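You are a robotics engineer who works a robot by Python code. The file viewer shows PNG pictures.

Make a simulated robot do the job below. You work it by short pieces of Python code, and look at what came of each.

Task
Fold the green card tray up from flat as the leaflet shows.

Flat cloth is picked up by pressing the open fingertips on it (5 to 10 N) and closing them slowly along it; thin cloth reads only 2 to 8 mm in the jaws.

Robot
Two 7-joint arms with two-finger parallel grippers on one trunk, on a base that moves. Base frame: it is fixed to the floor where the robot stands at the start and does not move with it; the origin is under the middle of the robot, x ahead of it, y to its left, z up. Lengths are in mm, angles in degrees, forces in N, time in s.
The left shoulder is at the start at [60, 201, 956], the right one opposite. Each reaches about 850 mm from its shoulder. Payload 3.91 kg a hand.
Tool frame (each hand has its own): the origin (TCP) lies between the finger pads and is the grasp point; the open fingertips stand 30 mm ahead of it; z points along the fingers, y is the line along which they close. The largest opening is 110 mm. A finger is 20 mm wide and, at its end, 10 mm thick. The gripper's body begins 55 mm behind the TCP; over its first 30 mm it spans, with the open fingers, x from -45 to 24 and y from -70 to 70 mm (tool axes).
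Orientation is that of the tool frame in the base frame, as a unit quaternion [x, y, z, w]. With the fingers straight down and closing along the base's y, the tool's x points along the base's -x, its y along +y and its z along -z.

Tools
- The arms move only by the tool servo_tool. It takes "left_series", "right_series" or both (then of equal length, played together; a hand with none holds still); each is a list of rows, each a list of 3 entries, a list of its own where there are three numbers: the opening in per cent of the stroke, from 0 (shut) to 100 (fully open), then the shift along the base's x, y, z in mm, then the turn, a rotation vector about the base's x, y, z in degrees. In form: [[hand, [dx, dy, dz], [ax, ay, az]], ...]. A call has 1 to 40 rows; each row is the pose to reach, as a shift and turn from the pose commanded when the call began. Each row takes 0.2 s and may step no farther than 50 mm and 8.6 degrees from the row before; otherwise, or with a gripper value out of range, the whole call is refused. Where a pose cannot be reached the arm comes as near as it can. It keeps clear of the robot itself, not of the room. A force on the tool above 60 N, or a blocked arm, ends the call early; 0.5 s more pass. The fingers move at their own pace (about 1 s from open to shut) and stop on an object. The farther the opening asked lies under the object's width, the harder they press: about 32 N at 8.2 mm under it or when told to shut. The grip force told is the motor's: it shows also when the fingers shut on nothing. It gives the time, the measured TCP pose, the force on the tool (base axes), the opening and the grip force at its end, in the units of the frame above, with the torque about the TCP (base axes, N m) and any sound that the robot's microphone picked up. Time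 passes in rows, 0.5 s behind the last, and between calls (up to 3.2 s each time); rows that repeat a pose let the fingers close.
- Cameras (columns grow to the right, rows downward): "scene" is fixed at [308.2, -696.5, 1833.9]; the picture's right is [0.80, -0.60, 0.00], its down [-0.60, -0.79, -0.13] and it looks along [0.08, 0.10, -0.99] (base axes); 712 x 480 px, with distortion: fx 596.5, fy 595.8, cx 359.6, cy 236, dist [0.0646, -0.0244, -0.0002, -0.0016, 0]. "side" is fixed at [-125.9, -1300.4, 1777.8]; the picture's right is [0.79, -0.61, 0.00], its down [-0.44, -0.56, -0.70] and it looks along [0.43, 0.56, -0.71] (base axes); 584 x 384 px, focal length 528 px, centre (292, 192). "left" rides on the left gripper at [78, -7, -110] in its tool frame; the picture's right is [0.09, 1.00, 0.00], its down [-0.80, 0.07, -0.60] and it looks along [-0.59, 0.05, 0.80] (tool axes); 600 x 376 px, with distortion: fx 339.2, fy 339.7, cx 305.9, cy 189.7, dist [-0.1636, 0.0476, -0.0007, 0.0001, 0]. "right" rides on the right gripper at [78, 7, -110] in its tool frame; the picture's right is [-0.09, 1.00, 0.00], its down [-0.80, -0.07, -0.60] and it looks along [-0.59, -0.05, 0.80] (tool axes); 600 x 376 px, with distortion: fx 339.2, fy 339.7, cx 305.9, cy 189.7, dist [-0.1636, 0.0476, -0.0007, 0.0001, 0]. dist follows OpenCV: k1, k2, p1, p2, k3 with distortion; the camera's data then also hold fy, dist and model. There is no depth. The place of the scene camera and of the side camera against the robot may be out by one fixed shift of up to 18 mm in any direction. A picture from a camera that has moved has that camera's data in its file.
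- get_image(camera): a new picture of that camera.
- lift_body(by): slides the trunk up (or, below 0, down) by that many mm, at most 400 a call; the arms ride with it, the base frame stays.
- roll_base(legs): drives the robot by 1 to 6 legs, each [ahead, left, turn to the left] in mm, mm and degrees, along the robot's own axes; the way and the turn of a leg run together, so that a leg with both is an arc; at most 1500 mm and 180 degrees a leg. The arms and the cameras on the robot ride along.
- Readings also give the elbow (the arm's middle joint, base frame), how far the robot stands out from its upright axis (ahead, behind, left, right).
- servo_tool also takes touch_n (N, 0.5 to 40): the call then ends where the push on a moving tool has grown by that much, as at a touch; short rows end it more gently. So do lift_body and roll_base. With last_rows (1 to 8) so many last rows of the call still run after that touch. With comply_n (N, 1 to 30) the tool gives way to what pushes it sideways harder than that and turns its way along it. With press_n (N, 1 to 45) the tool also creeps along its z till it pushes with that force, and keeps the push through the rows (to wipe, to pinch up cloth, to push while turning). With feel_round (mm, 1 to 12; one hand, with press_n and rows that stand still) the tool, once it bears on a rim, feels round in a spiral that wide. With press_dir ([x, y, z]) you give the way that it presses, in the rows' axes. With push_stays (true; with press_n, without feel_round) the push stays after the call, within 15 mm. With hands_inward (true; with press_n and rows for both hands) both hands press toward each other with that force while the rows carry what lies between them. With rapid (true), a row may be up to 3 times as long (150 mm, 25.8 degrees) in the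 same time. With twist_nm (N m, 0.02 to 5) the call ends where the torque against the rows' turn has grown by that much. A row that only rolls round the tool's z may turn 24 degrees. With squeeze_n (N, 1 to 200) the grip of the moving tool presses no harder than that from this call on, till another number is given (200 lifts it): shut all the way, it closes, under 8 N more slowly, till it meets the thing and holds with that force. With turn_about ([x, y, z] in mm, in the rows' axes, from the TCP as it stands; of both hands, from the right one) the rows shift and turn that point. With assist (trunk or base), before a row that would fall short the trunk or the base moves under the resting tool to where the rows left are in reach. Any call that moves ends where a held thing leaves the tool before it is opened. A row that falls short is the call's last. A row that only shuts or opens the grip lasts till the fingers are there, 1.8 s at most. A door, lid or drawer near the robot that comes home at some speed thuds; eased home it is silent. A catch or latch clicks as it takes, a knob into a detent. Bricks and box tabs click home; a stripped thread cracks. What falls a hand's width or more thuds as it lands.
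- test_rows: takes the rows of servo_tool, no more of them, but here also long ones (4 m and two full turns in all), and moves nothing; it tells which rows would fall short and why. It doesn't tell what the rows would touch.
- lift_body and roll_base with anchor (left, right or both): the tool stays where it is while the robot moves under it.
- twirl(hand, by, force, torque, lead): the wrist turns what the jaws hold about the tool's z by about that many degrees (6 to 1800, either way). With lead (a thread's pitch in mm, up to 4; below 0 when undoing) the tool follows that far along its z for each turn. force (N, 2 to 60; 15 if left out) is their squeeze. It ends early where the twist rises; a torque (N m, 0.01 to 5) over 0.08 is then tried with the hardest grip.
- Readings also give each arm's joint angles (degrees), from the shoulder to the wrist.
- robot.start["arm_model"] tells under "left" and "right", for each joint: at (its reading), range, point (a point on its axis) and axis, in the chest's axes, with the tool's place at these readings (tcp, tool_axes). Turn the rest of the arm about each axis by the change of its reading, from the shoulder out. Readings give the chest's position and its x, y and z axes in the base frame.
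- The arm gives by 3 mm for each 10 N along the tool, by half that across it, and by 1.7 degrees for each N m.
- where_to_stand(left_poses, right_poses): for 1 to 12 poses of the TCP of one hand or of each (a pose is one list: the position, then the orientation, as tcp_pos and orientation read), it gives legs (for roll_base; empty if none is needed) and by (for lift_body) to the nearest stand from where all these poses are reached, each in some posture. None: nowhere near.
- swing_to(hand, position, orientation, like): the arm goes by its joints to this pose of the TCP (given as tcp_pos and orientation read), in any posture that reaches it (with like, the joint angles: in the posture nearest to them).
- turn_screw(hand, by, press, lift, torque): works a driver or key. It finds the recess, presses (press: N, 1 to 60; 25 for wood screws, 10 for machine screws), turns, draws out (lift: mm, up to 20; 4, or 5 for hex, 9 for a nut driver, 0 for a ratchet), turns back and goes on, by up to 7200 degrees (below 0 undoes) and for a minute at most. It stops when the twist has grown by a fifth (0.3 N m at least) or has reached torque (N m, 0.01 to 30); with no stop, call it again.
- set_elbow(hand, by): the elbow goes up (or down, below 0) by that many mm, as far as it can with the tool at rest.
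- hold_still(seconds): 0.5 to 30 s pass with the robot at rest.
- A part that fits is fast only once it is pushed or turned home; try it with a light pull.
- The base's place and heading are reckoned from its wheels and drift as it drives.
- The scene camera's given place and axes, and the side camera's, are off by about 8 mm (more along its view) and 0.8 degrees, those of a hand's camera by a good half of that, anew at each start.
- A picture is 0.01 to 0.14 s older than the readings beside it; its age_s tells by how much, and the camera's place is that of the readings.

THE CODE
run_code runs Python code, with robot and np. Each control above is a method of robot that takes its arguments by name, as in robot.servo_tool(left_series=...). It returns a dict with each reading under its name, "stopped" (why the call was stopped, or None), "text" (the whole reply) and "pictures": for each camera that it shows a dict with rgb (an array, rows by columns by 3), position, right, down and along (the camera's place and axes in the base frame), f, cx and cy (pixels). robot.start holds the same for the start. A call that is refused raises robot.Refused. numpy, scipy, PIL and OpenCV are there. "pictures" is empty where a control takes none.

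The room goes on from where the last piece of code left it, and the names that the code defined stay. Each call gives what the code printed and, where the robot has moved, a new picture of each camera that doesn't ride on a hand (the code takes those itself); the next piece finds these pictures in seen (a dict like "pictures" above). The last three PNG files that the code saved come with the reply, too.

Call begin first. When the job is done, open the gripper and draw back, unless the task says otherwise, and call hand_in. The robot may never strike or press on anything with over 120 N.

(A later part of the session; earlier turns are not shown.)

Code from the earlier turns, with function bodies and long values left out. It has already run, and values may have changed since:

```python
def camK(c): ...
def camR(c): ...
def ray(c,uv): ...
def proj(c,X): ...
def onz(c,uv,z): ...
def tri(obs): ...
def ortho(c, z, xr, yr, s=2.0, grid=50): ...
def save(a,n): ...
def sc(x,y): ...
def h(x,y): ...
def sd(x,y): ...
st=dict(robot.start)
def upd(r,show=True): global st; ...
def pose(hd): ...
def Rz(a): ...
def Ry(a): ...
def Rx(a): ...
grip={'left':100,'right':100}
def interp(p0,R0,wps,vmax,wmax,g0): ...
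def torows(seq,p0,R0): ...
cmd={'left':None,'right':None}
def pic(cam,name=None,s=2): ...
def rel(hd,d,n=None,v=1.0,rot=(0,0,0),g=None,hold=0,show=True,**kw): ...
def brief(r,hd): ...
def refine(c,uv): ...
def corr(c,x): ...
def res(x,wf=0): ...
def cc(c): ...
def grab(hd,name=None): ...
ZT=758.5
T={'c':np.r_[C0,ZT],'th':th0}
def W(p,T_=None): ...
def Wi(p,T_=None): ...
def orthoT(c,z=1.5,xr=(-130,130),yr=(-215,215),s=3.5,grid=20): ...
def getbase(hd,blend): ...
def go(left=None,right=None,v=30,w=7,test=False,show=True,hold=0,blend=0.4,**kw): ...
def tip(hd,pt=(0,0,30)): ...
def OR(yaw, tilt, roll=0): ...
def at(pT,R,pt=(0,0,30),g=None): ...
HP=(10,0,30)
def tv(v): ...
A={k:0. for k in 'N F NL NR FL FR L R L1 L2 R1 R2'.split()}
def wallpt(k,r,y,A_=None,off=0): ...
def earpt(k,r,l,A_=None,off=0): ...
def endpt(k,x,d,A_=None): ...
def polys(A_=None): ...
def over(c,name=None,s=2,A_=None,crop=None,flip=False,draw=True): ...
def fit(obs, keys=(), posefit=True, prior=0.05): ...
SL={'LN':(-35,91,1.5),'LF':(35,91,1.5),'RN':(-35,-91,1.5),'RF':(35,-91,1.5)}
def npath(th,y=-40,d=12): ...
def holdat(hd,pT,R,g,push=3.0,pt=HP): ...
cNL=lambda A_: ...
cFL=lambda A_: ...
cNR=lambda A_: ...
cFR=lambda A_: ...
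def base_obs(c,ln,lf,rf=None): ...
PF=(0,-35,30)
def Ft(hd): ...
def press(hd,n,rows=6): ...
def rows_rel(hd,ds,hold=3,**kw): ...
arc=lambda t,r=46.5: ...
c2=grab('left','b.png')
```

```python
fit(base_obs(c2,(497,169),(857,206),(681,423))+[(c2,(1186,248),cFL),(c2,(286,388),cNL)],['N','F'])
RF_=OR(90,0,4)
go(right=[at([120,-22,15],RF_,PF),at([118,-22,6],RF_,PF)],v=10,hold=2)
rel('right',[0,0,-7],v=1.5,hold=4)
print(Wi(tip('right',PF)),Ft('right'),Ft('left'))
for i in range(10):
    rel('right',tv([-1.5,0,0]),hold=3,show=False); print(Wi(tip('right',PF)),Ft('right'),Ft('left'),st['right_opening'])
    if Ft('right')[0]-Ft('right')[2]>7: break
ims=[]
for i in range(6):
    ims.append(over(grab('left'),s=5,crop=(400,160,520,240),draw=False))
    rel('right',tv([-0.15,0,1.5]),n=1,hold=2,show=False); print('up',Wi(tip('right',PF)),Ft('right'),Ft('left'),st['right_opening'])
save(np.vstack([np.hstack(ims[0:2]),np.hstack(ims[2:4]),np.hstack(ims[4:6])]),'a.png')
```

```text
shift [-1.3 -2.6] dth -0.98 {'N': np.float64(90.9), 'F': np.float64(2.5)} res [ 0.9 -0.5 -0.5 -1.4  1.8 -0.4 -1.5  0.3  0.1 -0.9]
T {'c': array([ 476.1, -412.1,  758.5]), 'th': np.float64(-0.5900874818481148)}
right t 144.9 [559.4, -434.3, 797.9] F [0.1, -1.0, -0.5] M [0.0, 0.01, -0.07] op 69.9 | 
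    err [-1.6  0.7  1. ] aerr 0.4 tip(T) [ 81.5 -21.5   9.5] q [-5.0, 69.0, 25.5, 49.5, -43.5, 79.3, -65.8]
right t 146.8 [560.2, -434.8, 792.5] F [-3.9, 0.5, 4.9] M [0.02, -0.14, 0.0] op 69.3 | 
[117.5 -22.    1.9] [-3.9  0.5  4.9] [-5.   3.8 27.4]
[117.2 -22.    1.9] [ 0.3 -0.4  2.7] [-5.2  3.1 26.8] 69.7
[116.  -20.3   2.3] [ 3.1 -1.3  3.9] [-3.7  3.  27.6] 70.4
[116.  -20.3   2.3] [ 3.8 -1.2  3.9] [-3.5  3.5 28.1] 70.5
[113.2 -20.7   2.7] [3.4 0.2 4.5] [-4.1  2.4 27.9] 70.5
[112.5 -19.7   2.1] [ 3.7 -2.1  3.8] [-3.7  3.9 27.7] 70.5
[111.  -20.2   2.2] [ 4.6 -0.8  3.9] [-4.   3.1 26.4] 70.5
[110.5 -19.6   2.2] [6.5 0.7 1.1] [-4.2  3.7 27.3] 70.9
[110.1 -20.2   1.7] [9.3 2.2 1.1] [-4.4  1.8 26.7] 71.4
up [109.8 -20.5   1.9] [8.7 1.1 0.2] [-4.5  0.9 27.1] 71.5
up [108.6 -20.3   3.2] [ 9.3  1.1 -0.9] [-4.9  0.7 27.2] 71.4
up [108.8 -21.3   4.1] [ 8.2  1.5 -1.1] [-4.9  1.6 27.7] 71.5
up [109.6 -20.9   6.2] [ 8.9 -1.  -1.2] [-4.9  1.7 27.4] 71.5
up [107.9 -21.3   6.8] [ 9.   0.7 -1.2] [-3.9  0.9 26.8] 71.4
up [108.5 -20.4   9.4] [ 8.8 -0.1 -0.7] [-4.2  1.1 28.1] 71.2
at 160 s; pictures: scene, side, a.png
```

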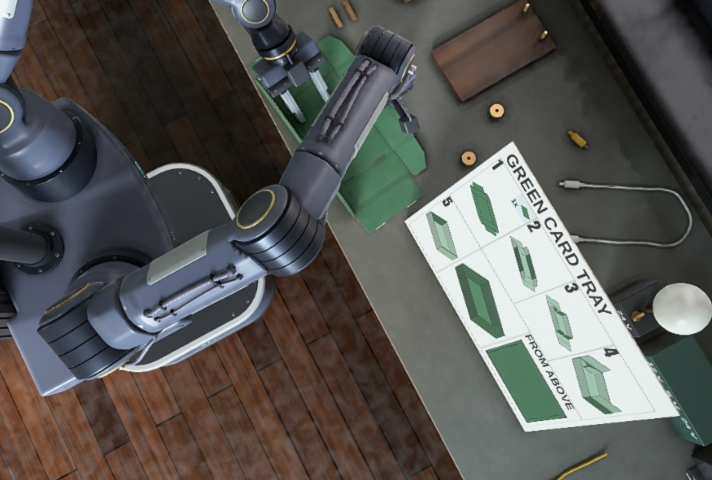

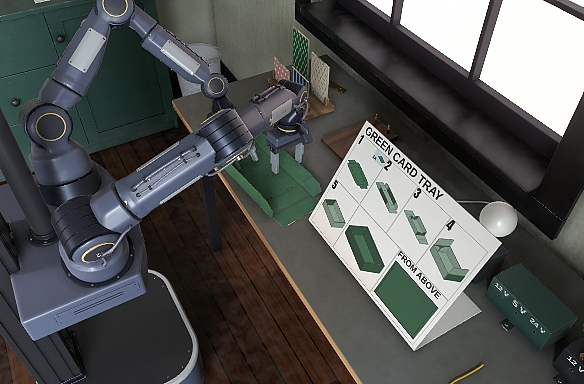

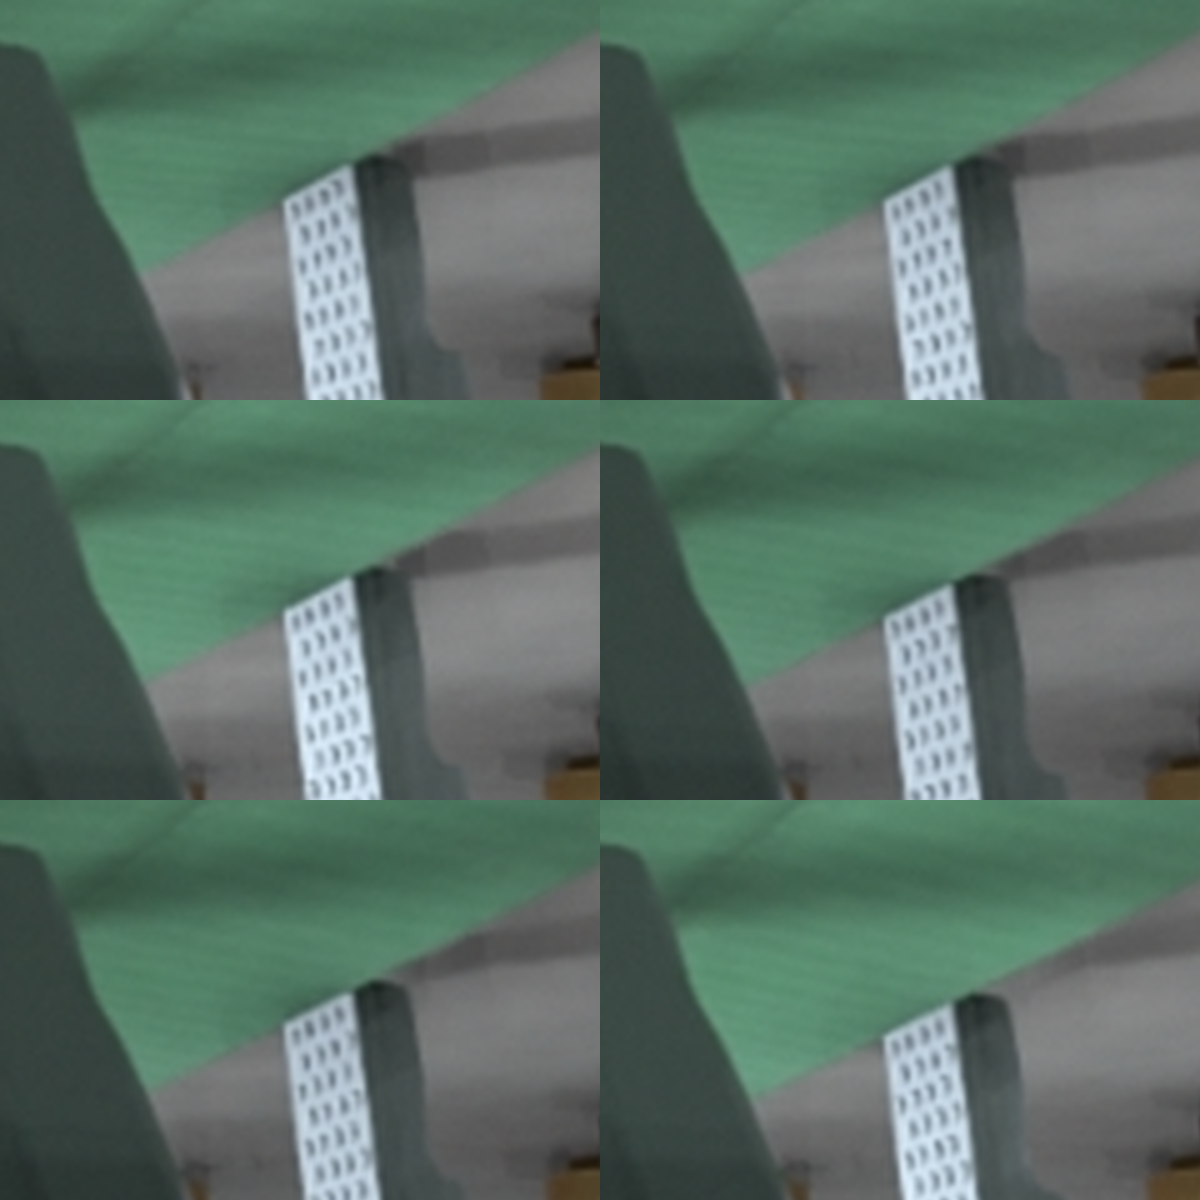

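```python
ims=[];t=12
for t2 in (18,24,30,37,44,52):
    d=arc(t2)-arc(t); rows_rel('right',[d/3,2*d/3,d],hold=2); t=t2
    print(t,Wi(tip('right',PF)),Ft('right'),st['right_opening'])
    ims.append(over(grab('left'),s=4,crop=(380,160,530,260),draw=False))
    if Ft('right')[0]<1.0: break
while len(ims)<6: ims.append(ims[-1]*0)
save(np.vstack([np.hstack(ims[0:2]),np.hstack(ims[2:4]),np.hstack(ims[4:6])]),'a.png')
c=grab('right','b.png')
```

```text
right t 160.9 [549.4, -434.8, 804.3] F [9.6, 0.3, 0.5] M [-0.02, -0.32, -0.05] op 71.4 | 
18 [107.  -22.1  14.1] [9.6 0.4 0.5] 71.4
right t 162.0 [548.1, -433.3, 808.3] F [6.9, 0.5, -0.4] M [0.0, -0.26, -0.03] op 71.3 | 
24 [105.6 -20.7  18. ] [ 6.9  0.6 -0.4] 71.3
right t 163.1 [546.1, -433.5, 813.3] F [8.0, 0.4, 2.3] M [0.0, -0.29, -0.06] op 71.4 | 
30 [103.7 -20.9  23.1] [8.  0.5 2.3] 71.4
right t 164.2 [542.0, -433.2, 819.1] F [8.3, -0.6, 1.1] M [0.0, -0.32, -0.03] op 70.9 | 
37 [ 99.6 -20.6  28.9] [ 8.3 -0.5  1.1] 70.9
right t 165.3 [539.2, -432.3, 823.2] F [6.7, -1.6, 3.0] M [-0.03, -0.29, -0.08] op 70.8 | 
44 [ 96.7 -19.9  32.9] [ 6.7 -1.5  3. ] 70.8
right t 166.4 [535.5, -433.6, 827.9] F [4.8, 0.5, 2.2] M [-0.02, -0.24, -0.03] op 70.9 | 
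52 [ 93.  -21.   37.6] [4.8 0.5 2.2] 70.9
at 166 s; pictures: scene, side, a.png, b.png
```

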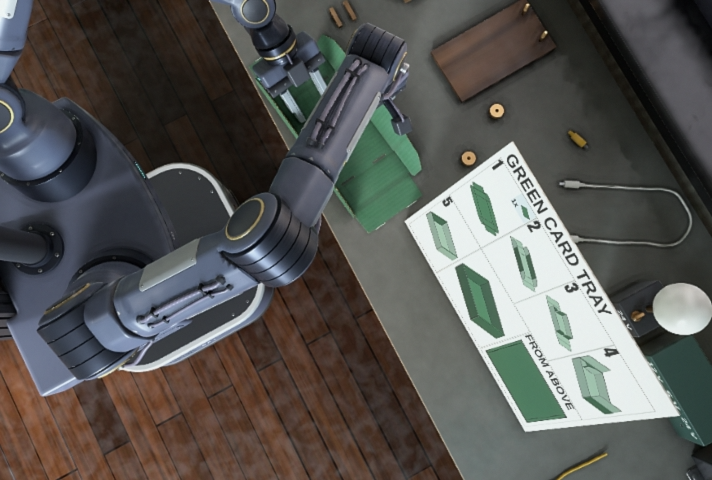

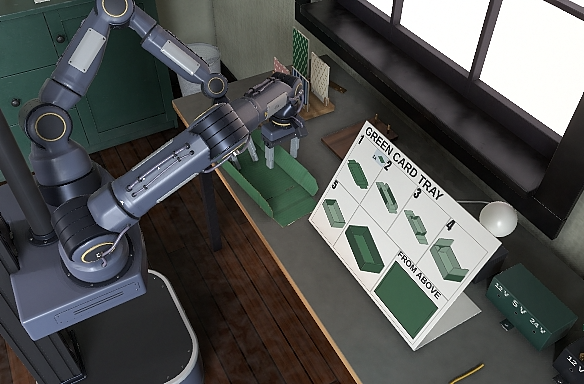

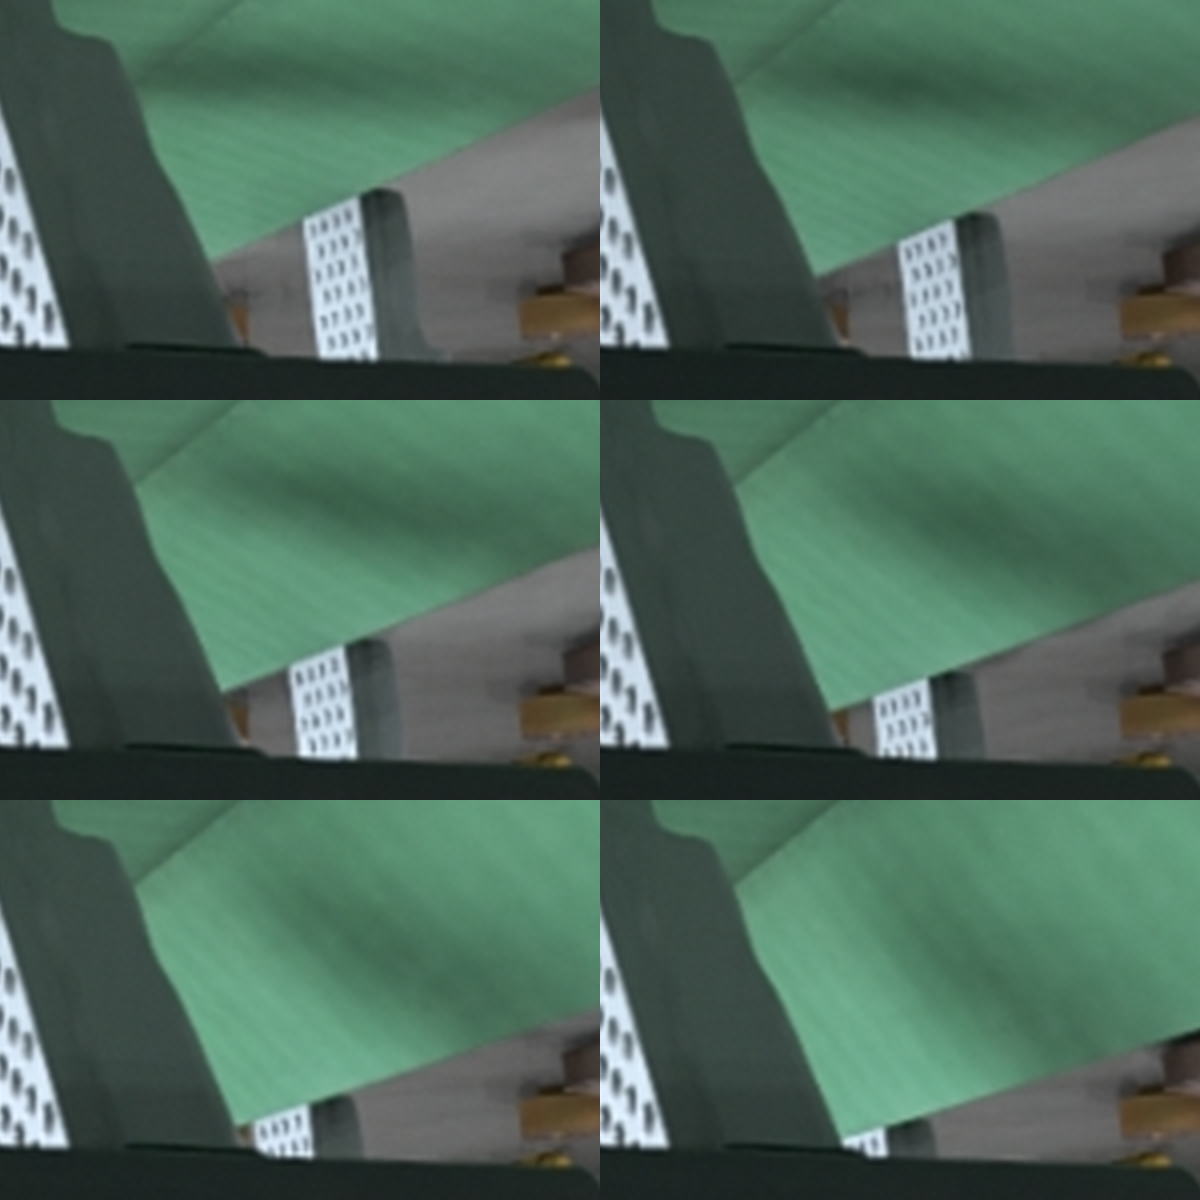

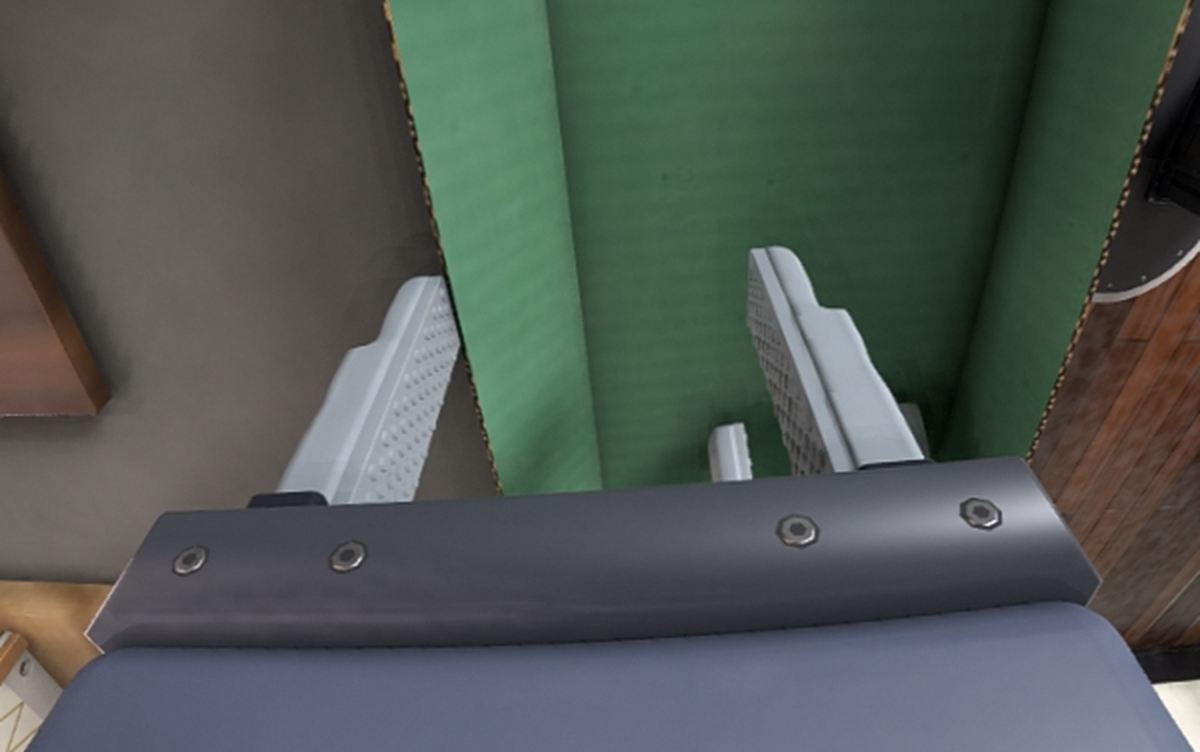

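```python
def fpath(t,y=-21,r=36): return wallpt('F',r,y,{'F':t},off=1.0)+[0,0,1.5]
wp=[at([88,-21,39.5],RF_,PF),at([80,-21,39.5],RF_,PF)]+[at(fpath(t),RF_,PF) for t in range(90,129,4)]
go(right=wp,v=4,hold=5,blend=0)
c1=grab('left','a.png');print(Ft('left'))
go(right=[at(fpath(t),RF_,PF) for t in range(120,70,-10)],v=8,hold=3,blend=0)
c2=grab('left','b.png')
```

```text
right t 170.9 [488.6, -431.3, 824.9] F [2.5, 0.0, 0.6] M [0.02, -0.11, -0.04] op 70.8 | 
    err [-0.1  1.9  1.8] aerr 0.6 tip(T) [ 10.8 -19.3  36.5] q [-1.8, 55.9, 27.6, 73.2, -43.1, 72.8, -56.6]
[-4.5  0.4 27.5]
right t 172.6 [517.5, -431.9, 828.8] F [0.5, 0.8, 0.4] M [0.0, -0.01, 0.02] op 70.1 | 
    err [1.2 1.6 0.2] aerr 0.5 tip(T) [ 39.7 -19.6  40.4] q [-3.3, 59.6, 27.2, 64.2, -42.8, 76.8, -60.2]
at 173 s; pictures: scene, side, a.png, b.png
```

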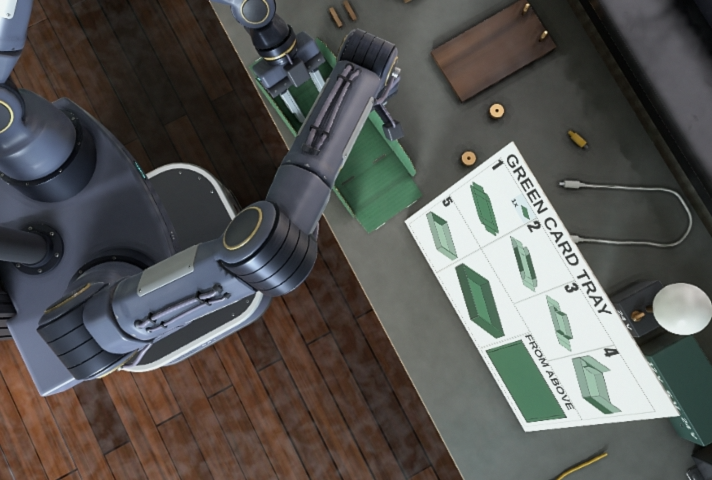

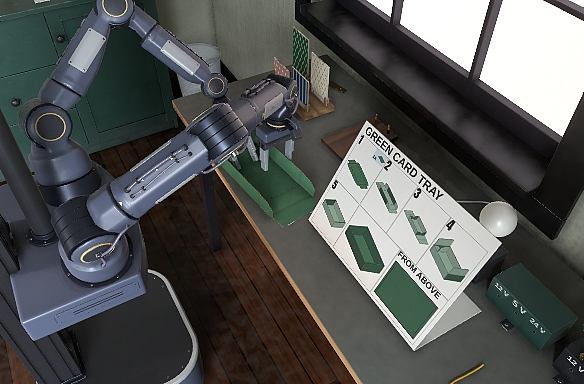

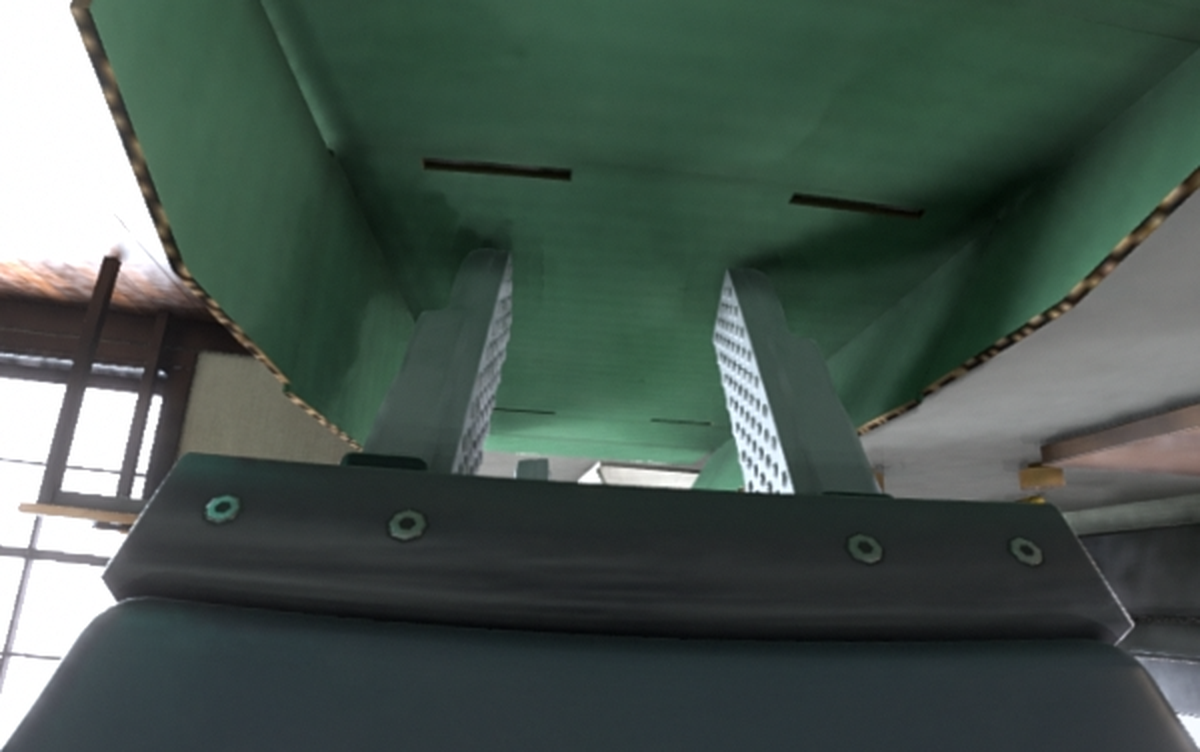

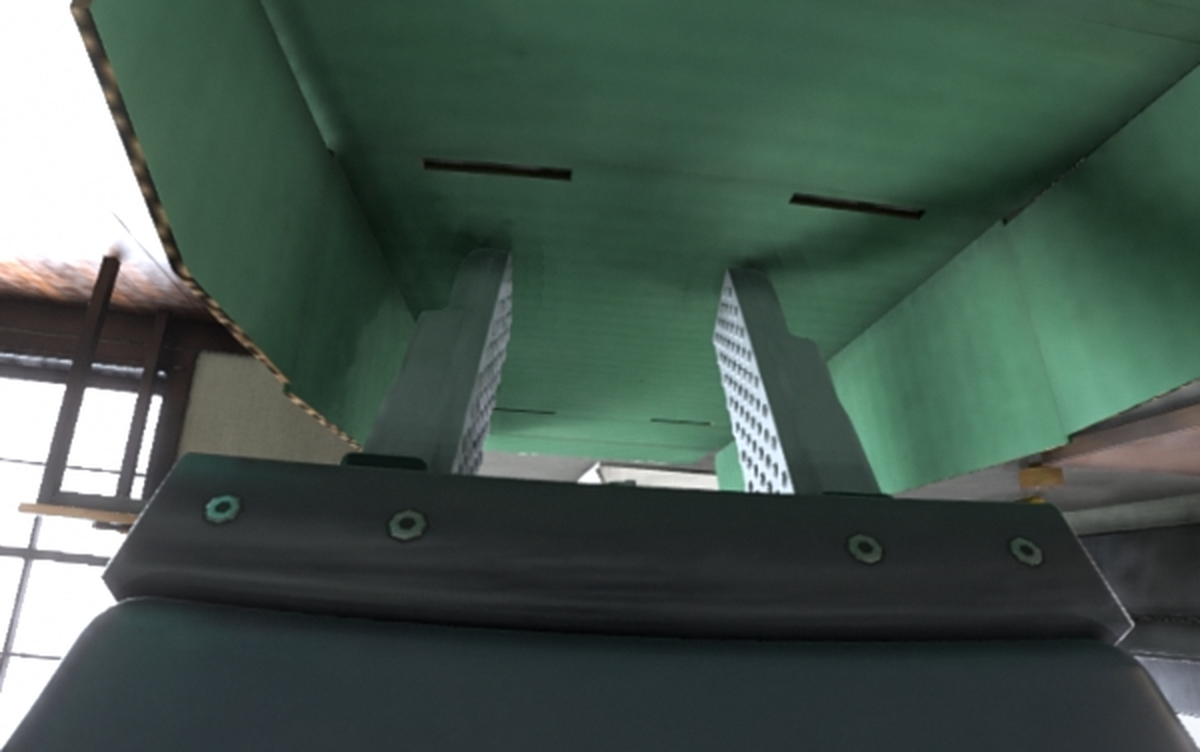

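```python
A['F']=120
fit(base_obs(c1,(497,169),(857,206),(681,423))+[(c1,(918,398),cFL),(c1,(286,388),cNL)],['N','F'])
fit(base_obs(c2,(497,169),(857,206),(681,423))+[(c2,(1069,443),cFL),(c2,(286,388),cNL)],['N','F'])
```

```text
shift [-3.   1.4] dth -1.10 {'N': np.float64(92.6), 'F': np.float64(121.3)} res [-0.5 -0.6  0.9 -0.1 -0.4  0.5 -0.2  0.3 -0.1  1.7]
T {'c': array([ 473.1, -410.7,  758.5]), 'th': np.float64(-1.6933114094433968)}
shift [-0.1 -0.1] dth -0.00 {'N': np.float64(92.6), 'F': np.float64(81.5)} res [-0.5 -0.5  0.8  0.1 -0.5  0.5 -0.  -0.2 -0.1  1.8]
T {'c': array([ 473. , -410.8,  758.5]), 'th': np.float64(-1.696827769892071)}
at 173 s; pictures: none, as the robot has not moved
```

```python
RF_=OR(90,0,4)
go(right=[at(fpath(t),RF_,PF) for t in range(81,138,4)],v=4,hold=5,blend=0)
c1=grab('left','a.png');print(Ft('left'))
go(right=[at(fpath(t),RF_,PF) for t in range(130,70,-10)],v=8,hold=3,blend=0)
c2=grab('left','b.png')
```

```text
right t 176.9 [478.8, -430.9, 819.8] F [2.3, -0.7, 2.6] M [0.03, -0.16, 0.0] op 70.2 | 
    err [-1.2  1.1  1.1] aerr 0.7 tip(T) [  4.5 -20.2  31.4] q [-1.8, 54.8, 26.8, 76.2, -42.8, 70.8, -54.6]
[-5.5  1.2 26.8]
right t 178.8 [512.8, -432.4, 829.8] F [-0.8, 0.2, 0.0] M [0.02, -0.01, 0.02] op 69.8 | 
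    err [-0.   0.6  1.2] aerr 0.6 tip(T) [ 38.4 -20.6  41.4] q [-3.5, 58.8, 26.6, 65.6, -42.1, 76.2, -58.9]
at 179 s; pictures: scene, side, a.png, b.png
```

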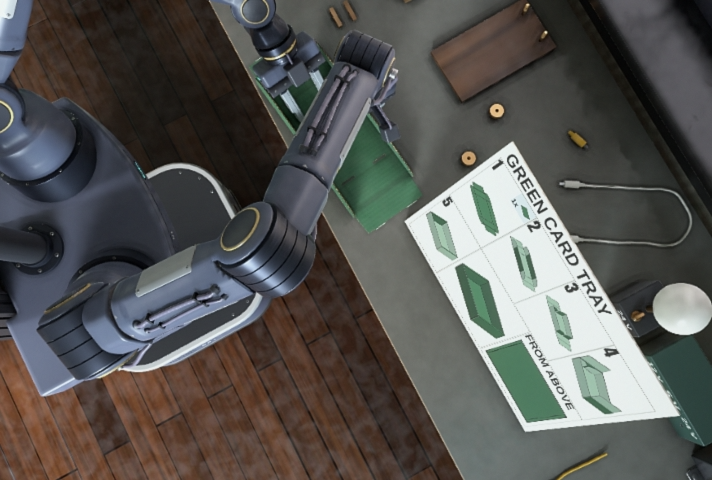

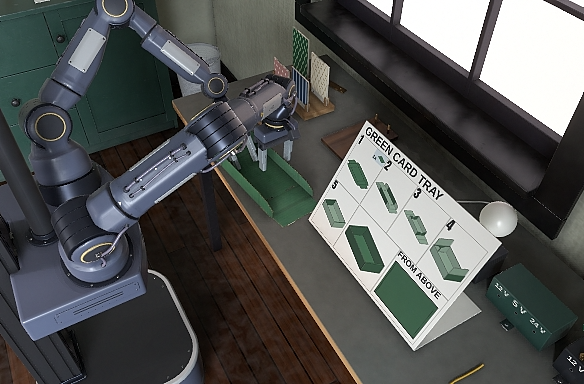

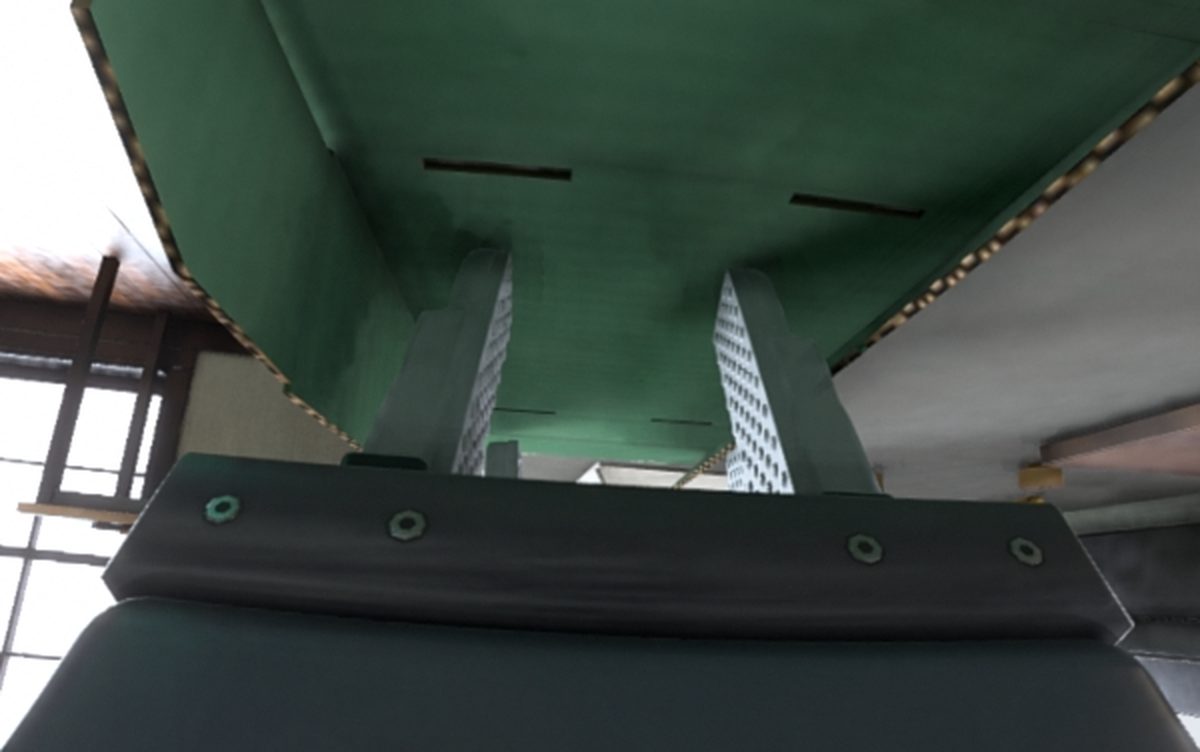

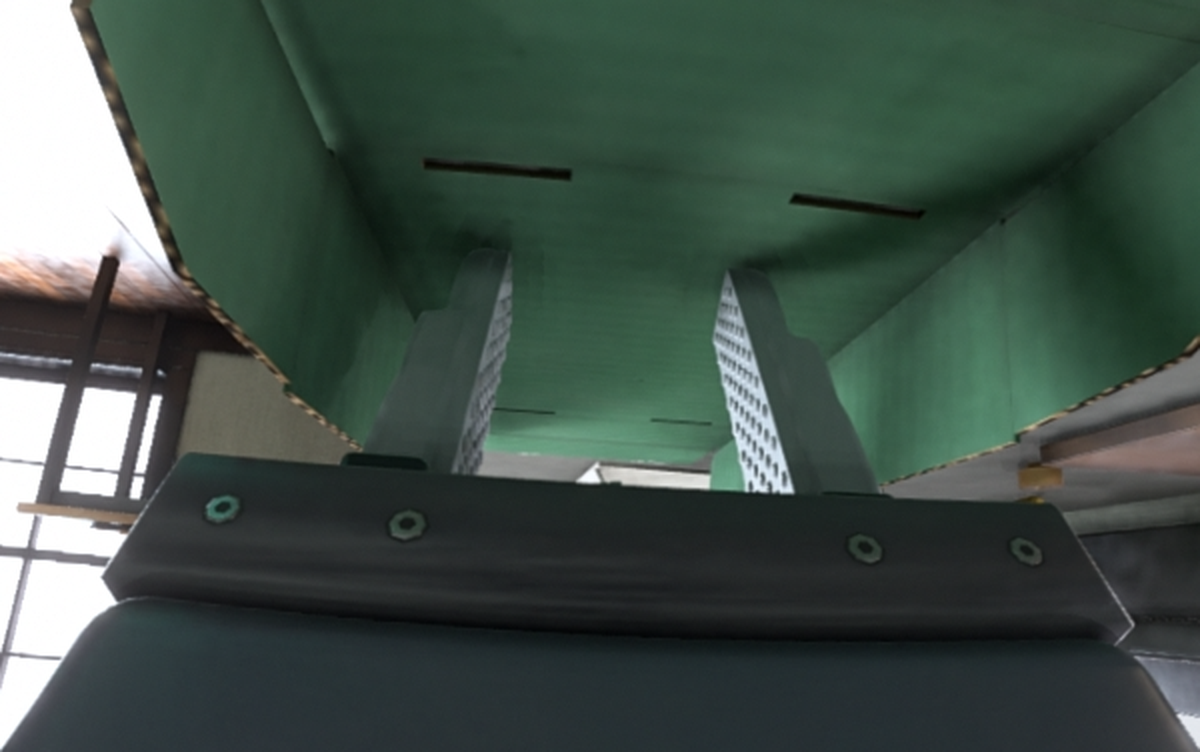

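```python
fit(base_obs(c2,(497,169),(857,206),(681,423))+[(c2,(1017,438),cFL),(c2,(286,388),cNL)],['N','F'])
go(right=[at([74,-30,130],RF_,PF)],show=False)
def drag(hd,cnew,thnew,n=12,force=12):
    p0,R0=pose(hd); rows=[]
    for i in range(1,n+1):
        s_=i/n; Rr_=Rz((thnew-T['th'])*s_); c_=T['c']+s_*(np.r_[cnew,ZT]-T['c'])
        p=c_+Rr_.apply(p0-T['c']); rows.append([float(grip[hd]),list(map(float,p-p0)),[0,0,float((thnew-T['th'])*s_)]])
    rows=[[float(grip[hd]),[0,0,0],[0,0,0]]]*5+rows+[rows[-1]]*2
    r=upd(robot.servo_tool(**{hd+'_series':rows},press_n=force,press_dir=[0,0,-1]),False); cmd[hd]=None; brief(r,hd)
    T['c']=np.r_[cnew,ZT];T['th']=thnew
drag('left',[483,-302],-8.0,n=24)
c2=grab('left');over(c2,'a.png')
```

```text
shift [0.3 0.2] dth 0.14 {'N': np.float64(92.6), 'F': np.float64(95.9)} res [-0.7 -0.7  1.  -0.3 -0.2  0.4 -0.2  1.2 -0.1  1.7]
T {'c': array([ 473.3, -410.6,  758.5]), 'th': np.float64(-1.5518838051228854)}
left t 186.4 [484.9, -235.2, 791.1] F [-0.9, -4.4, 13.0] M [-0.18, 0.13, 0.05] op 48.9 |
at 186 s; pictures: scene, side, a.png
```

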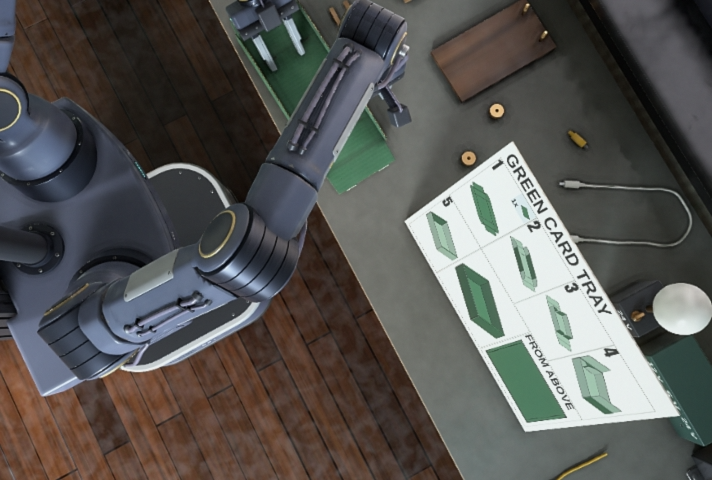

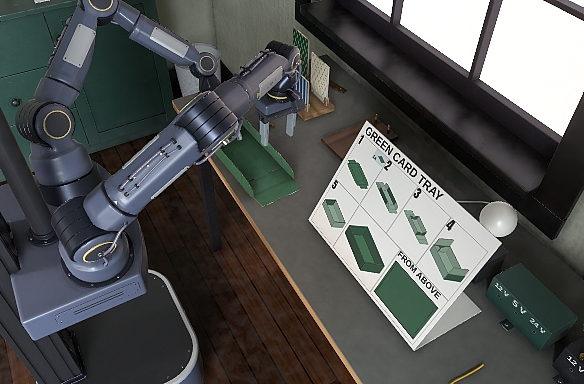

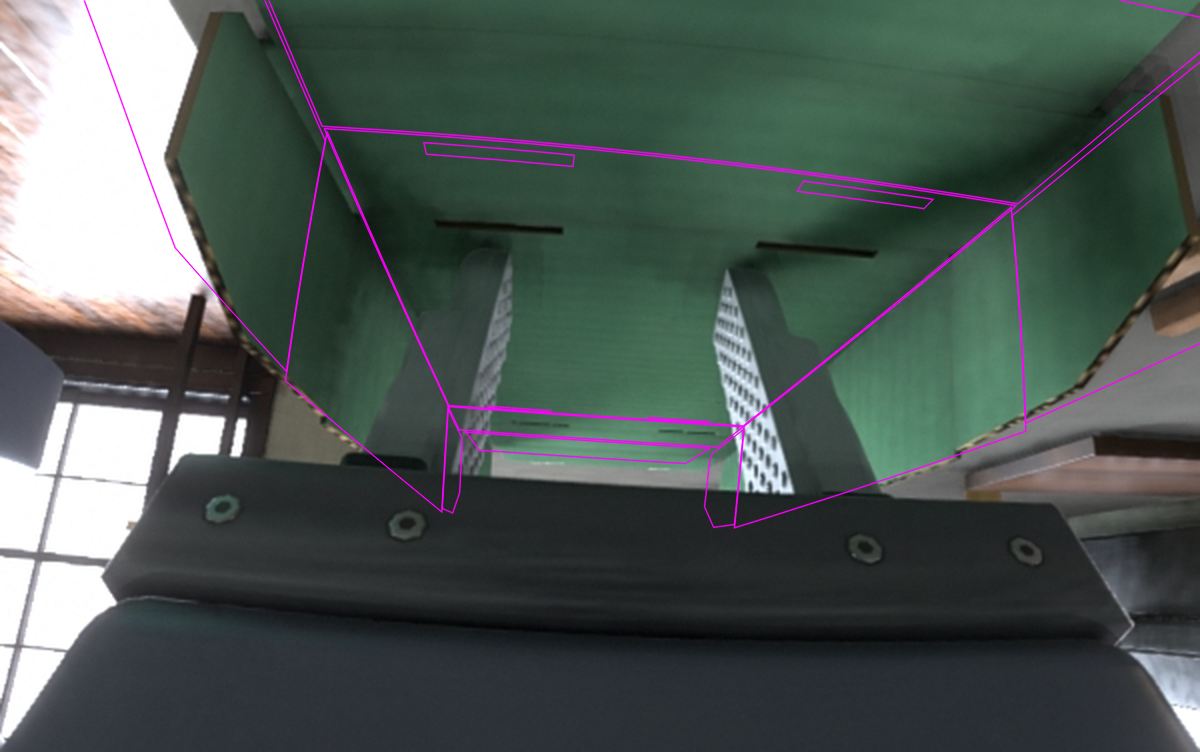

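```python
fit(base_obs(c2,(499,227),(817,249),(687,432))+[(c2,(540,425),SL['RN']),(c2,(958,455),cFL),(c2,(327,419),cNL)],['N','F'],prior=0.01)
over(c2,'a.png')
rel('left',[0,0,14],v=8,show=False)
go(left=[at([0,50,20],OR(-90,35),HP,44)],right=[at([0,-120,120],OR(60,0),g=100)],hold=2)
c=grab('right');over(c,'b.png')
```

```text
shift [  4.1 -24.2] dth 3.19 {'N': np.float64(92.1), 'F': np.float64(94.6)} res [ 0.3 -0.4 -0.2 -0.4  0.   0.1 -0.3 -0.4  0.  -0.3 -0.   1.5]
T {'c': array([ 483.7, -326.5,  758.5]), 'th': np.float64(-4.807701923117218)}
left t 188.9 [489.1, -267.8, 810.7] F [0.0, 0.1, -0.2] M [0.01, 0.0, 0.0] op 48.8 | 
    err [ 0.5 -0.   1.9] aerr 0.6 tip(T) [ 0.3 41.6 27.8] q [17.4, 46.3, 25.0, 90.8, -3.5, 44.0, -84.6]
right t 188.9 [473.3, -445.3, 907.5] F [0.4, -0.1, 0.4] M [-0.03, 0.04, 0.02] op 110.0 | 
    err [-0.4  0.8 -1. ] aerr 0.2 tip(T) [  -0.4 -119.2  119. ] q [-5.3, 43.3, 23.5, 76.6, -35.6, 74.9, -26.0]
at 189 s; pictures: scene, side, a.png, b.png
```

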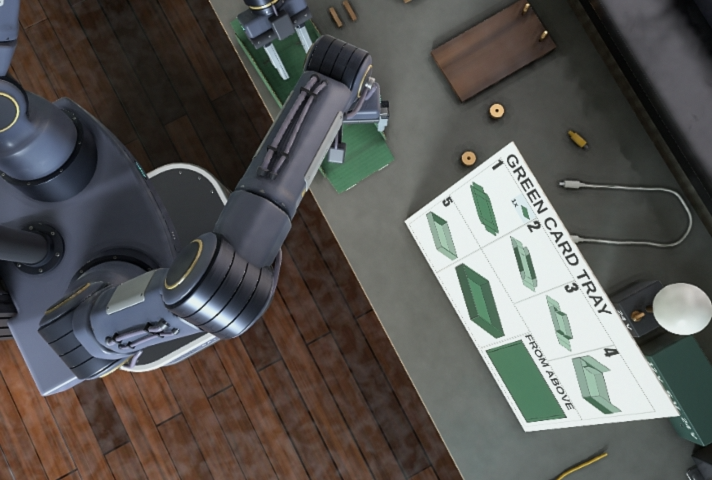

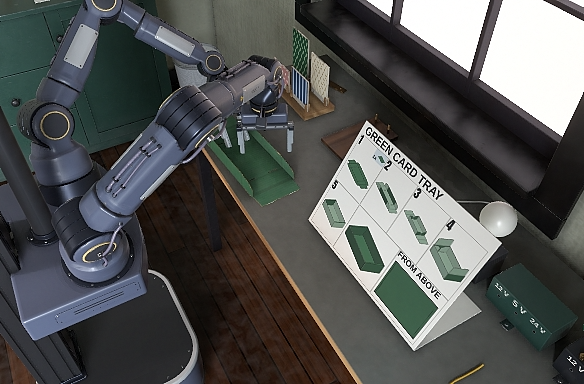

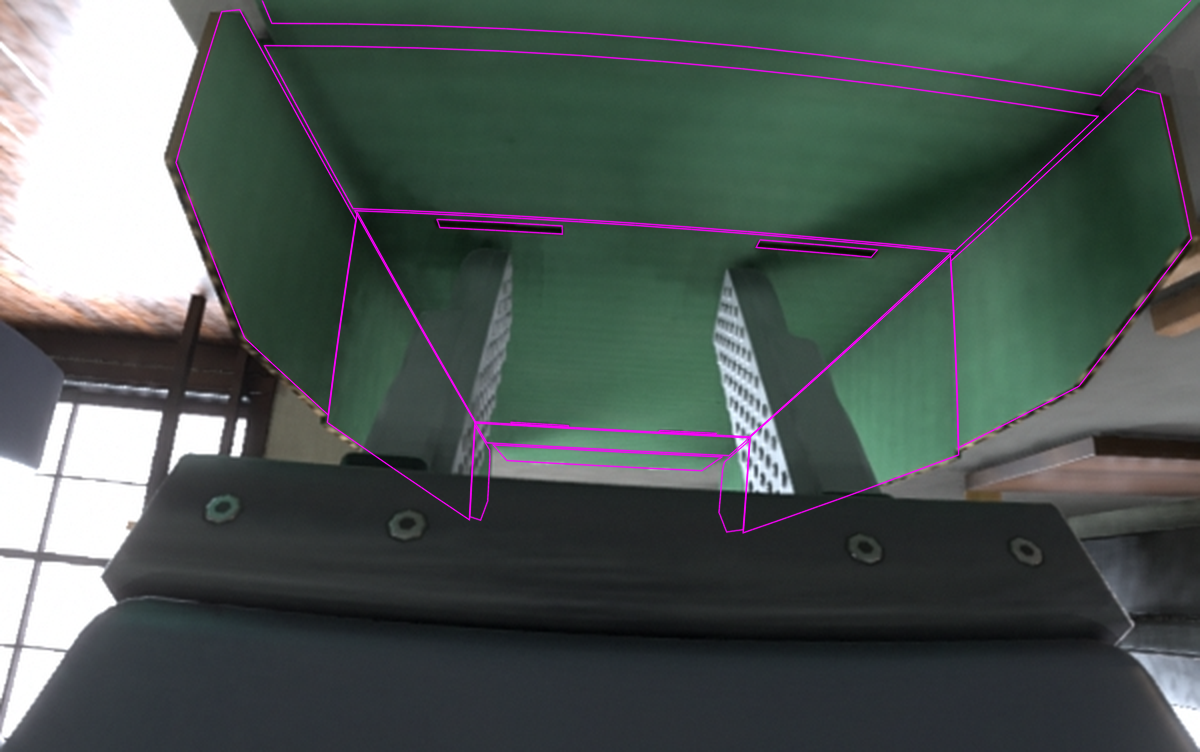

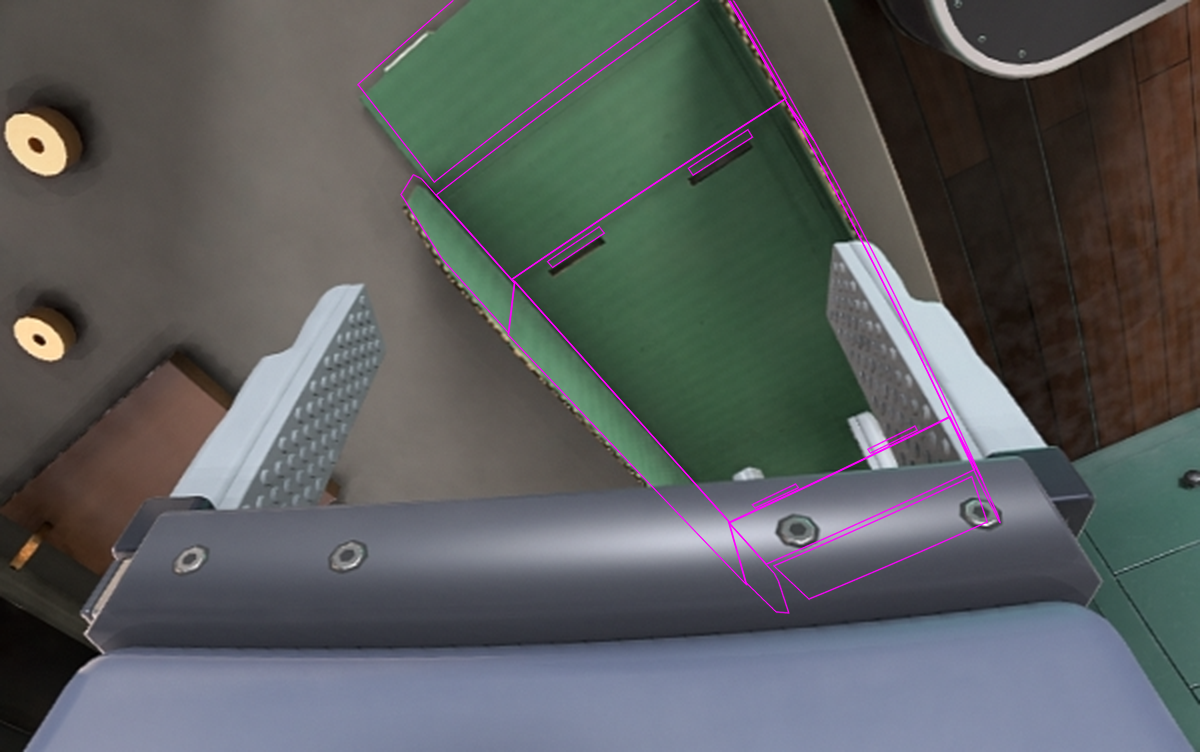

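```python
fit([(c,(721,164),SL['RN']),(c,(577,256),SL['RF']),(c,(509,340),cFR)],['F'])
def holdat(hd,pT,R,g,force=20,pt=HP):
    go(**{hd:[at([pT[0],pT[1],10],R,pt,g)]},hold=2,show=False,v=15)
    rel(hd,[0,0,-6],v=2,show=False)
    press(hd,force,10); print('   tip',Wi(tip(hd,pt)))
holdat('left',[0,50],OR(-90,35),50,15)
def earpath(k,t,l=40,z=22):
    A_=dict(A);A_[k]=t;A_[k[0]]=90
    sup=10*(abs(np.cos(np.radians(t)))+abs(np.sin(np.radians(t)))); sup=10+0.75*(sup-10)
    p=earpt(k,25,l,A_,off=0.8+sup); p[2]=z; return p
RE=OR(90,0)
print(earpath('FR',0),earpath('FR',90),earpath('FR',125))
p0=earpath('FR',0)+[8,0,0]
go(right=[at(p0+[0,0,60],RE,g=0)],hold=2)
go(right=[at(p0,RE,g=0)],v=15,hold=1)
go(right=[at(earpath('FR',t),RE) for t in range(0,121,6)],v=6,hold=4,blend=0)
c1=grab('right','a.png')
go(right=[at(earpath('FR',t),RE) for t in range(110,55,-10)],v=10,hold=3,blend=0)
c2=grab('right','b.png')
```

```text
shift [3.7 3.8] dth -1.14 {'F': np.float64(95.2)} res [ 0.2  0.1 -0.5 -0.6  0.3  0.4]
T {'c': array([ 487.6, -323.1,  758.5]), 'th': np.float64(-5.952025986213416)}
left t 192.8 [495.1, -264.8, 791.7] F [-2.1, 0.5, 12.9] M [-0.14, 0.05, -0.03] op 54.6 | 
   tip [ 1.3 49.5  3. ]
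[  76.8 -133.5   22. ] [  26.  -104.3   22. ] [ 25.3 -81.8  22. ]
right t 194.4 [557.1, -464.9, 870.3] F [0.1, 0.6, -0.2] M [0.01, 0.02, -0.03] op 0.0 | 
    err [-1.  -0.4 -0.2] aerr 0.2 tip(T) [  83.9 -133.9   81.8] q [-3.7, 59.1, 25.8, 53.7, -41.6, 80.6, -62.3]
right t 195.8 [557.2, -464.9, 810.5] F [0.4, -0.3, 0.2] M [0.01, -0.02, -0.01] op 0.0 | 
    err [-0.9 -0.3  0. ] aerr 0.2 tip(T) [  83.9 -133.9   22. ] q [-2.1, 63.1, 23.9, 56.7, -42.9, 73.7, -61.0]
right t 201.0 [501.8, -412.8, 808.6] F [-0.9, -3.4, -0.6] M [-0.06, 0.06, -0.04] op 0.0 | 
    err [-1.2 -2.5 -1.9] aerr 0.5 tip(T) [ 23.3 -88.   20.1] q [-4.7, 57.8, 25.0, 72.8, -44.0, 67.7, -48.9]
right t 202.9 [510.9, -452.2, 809.6] F [0.1, -0.5, -0.4] M [0.0, 0.0, 0.02] op 0.0 | 
    err [-1.6 -0.8 -0.9] aerr 0.2 tip(T) [  36.6 -126.1   21.1] q [-0.8, 56.5, 24.8, 71.6, -43.7, 68.1, -54.1]
at 203 s; pictures: scene, side, a.png, b.png
```

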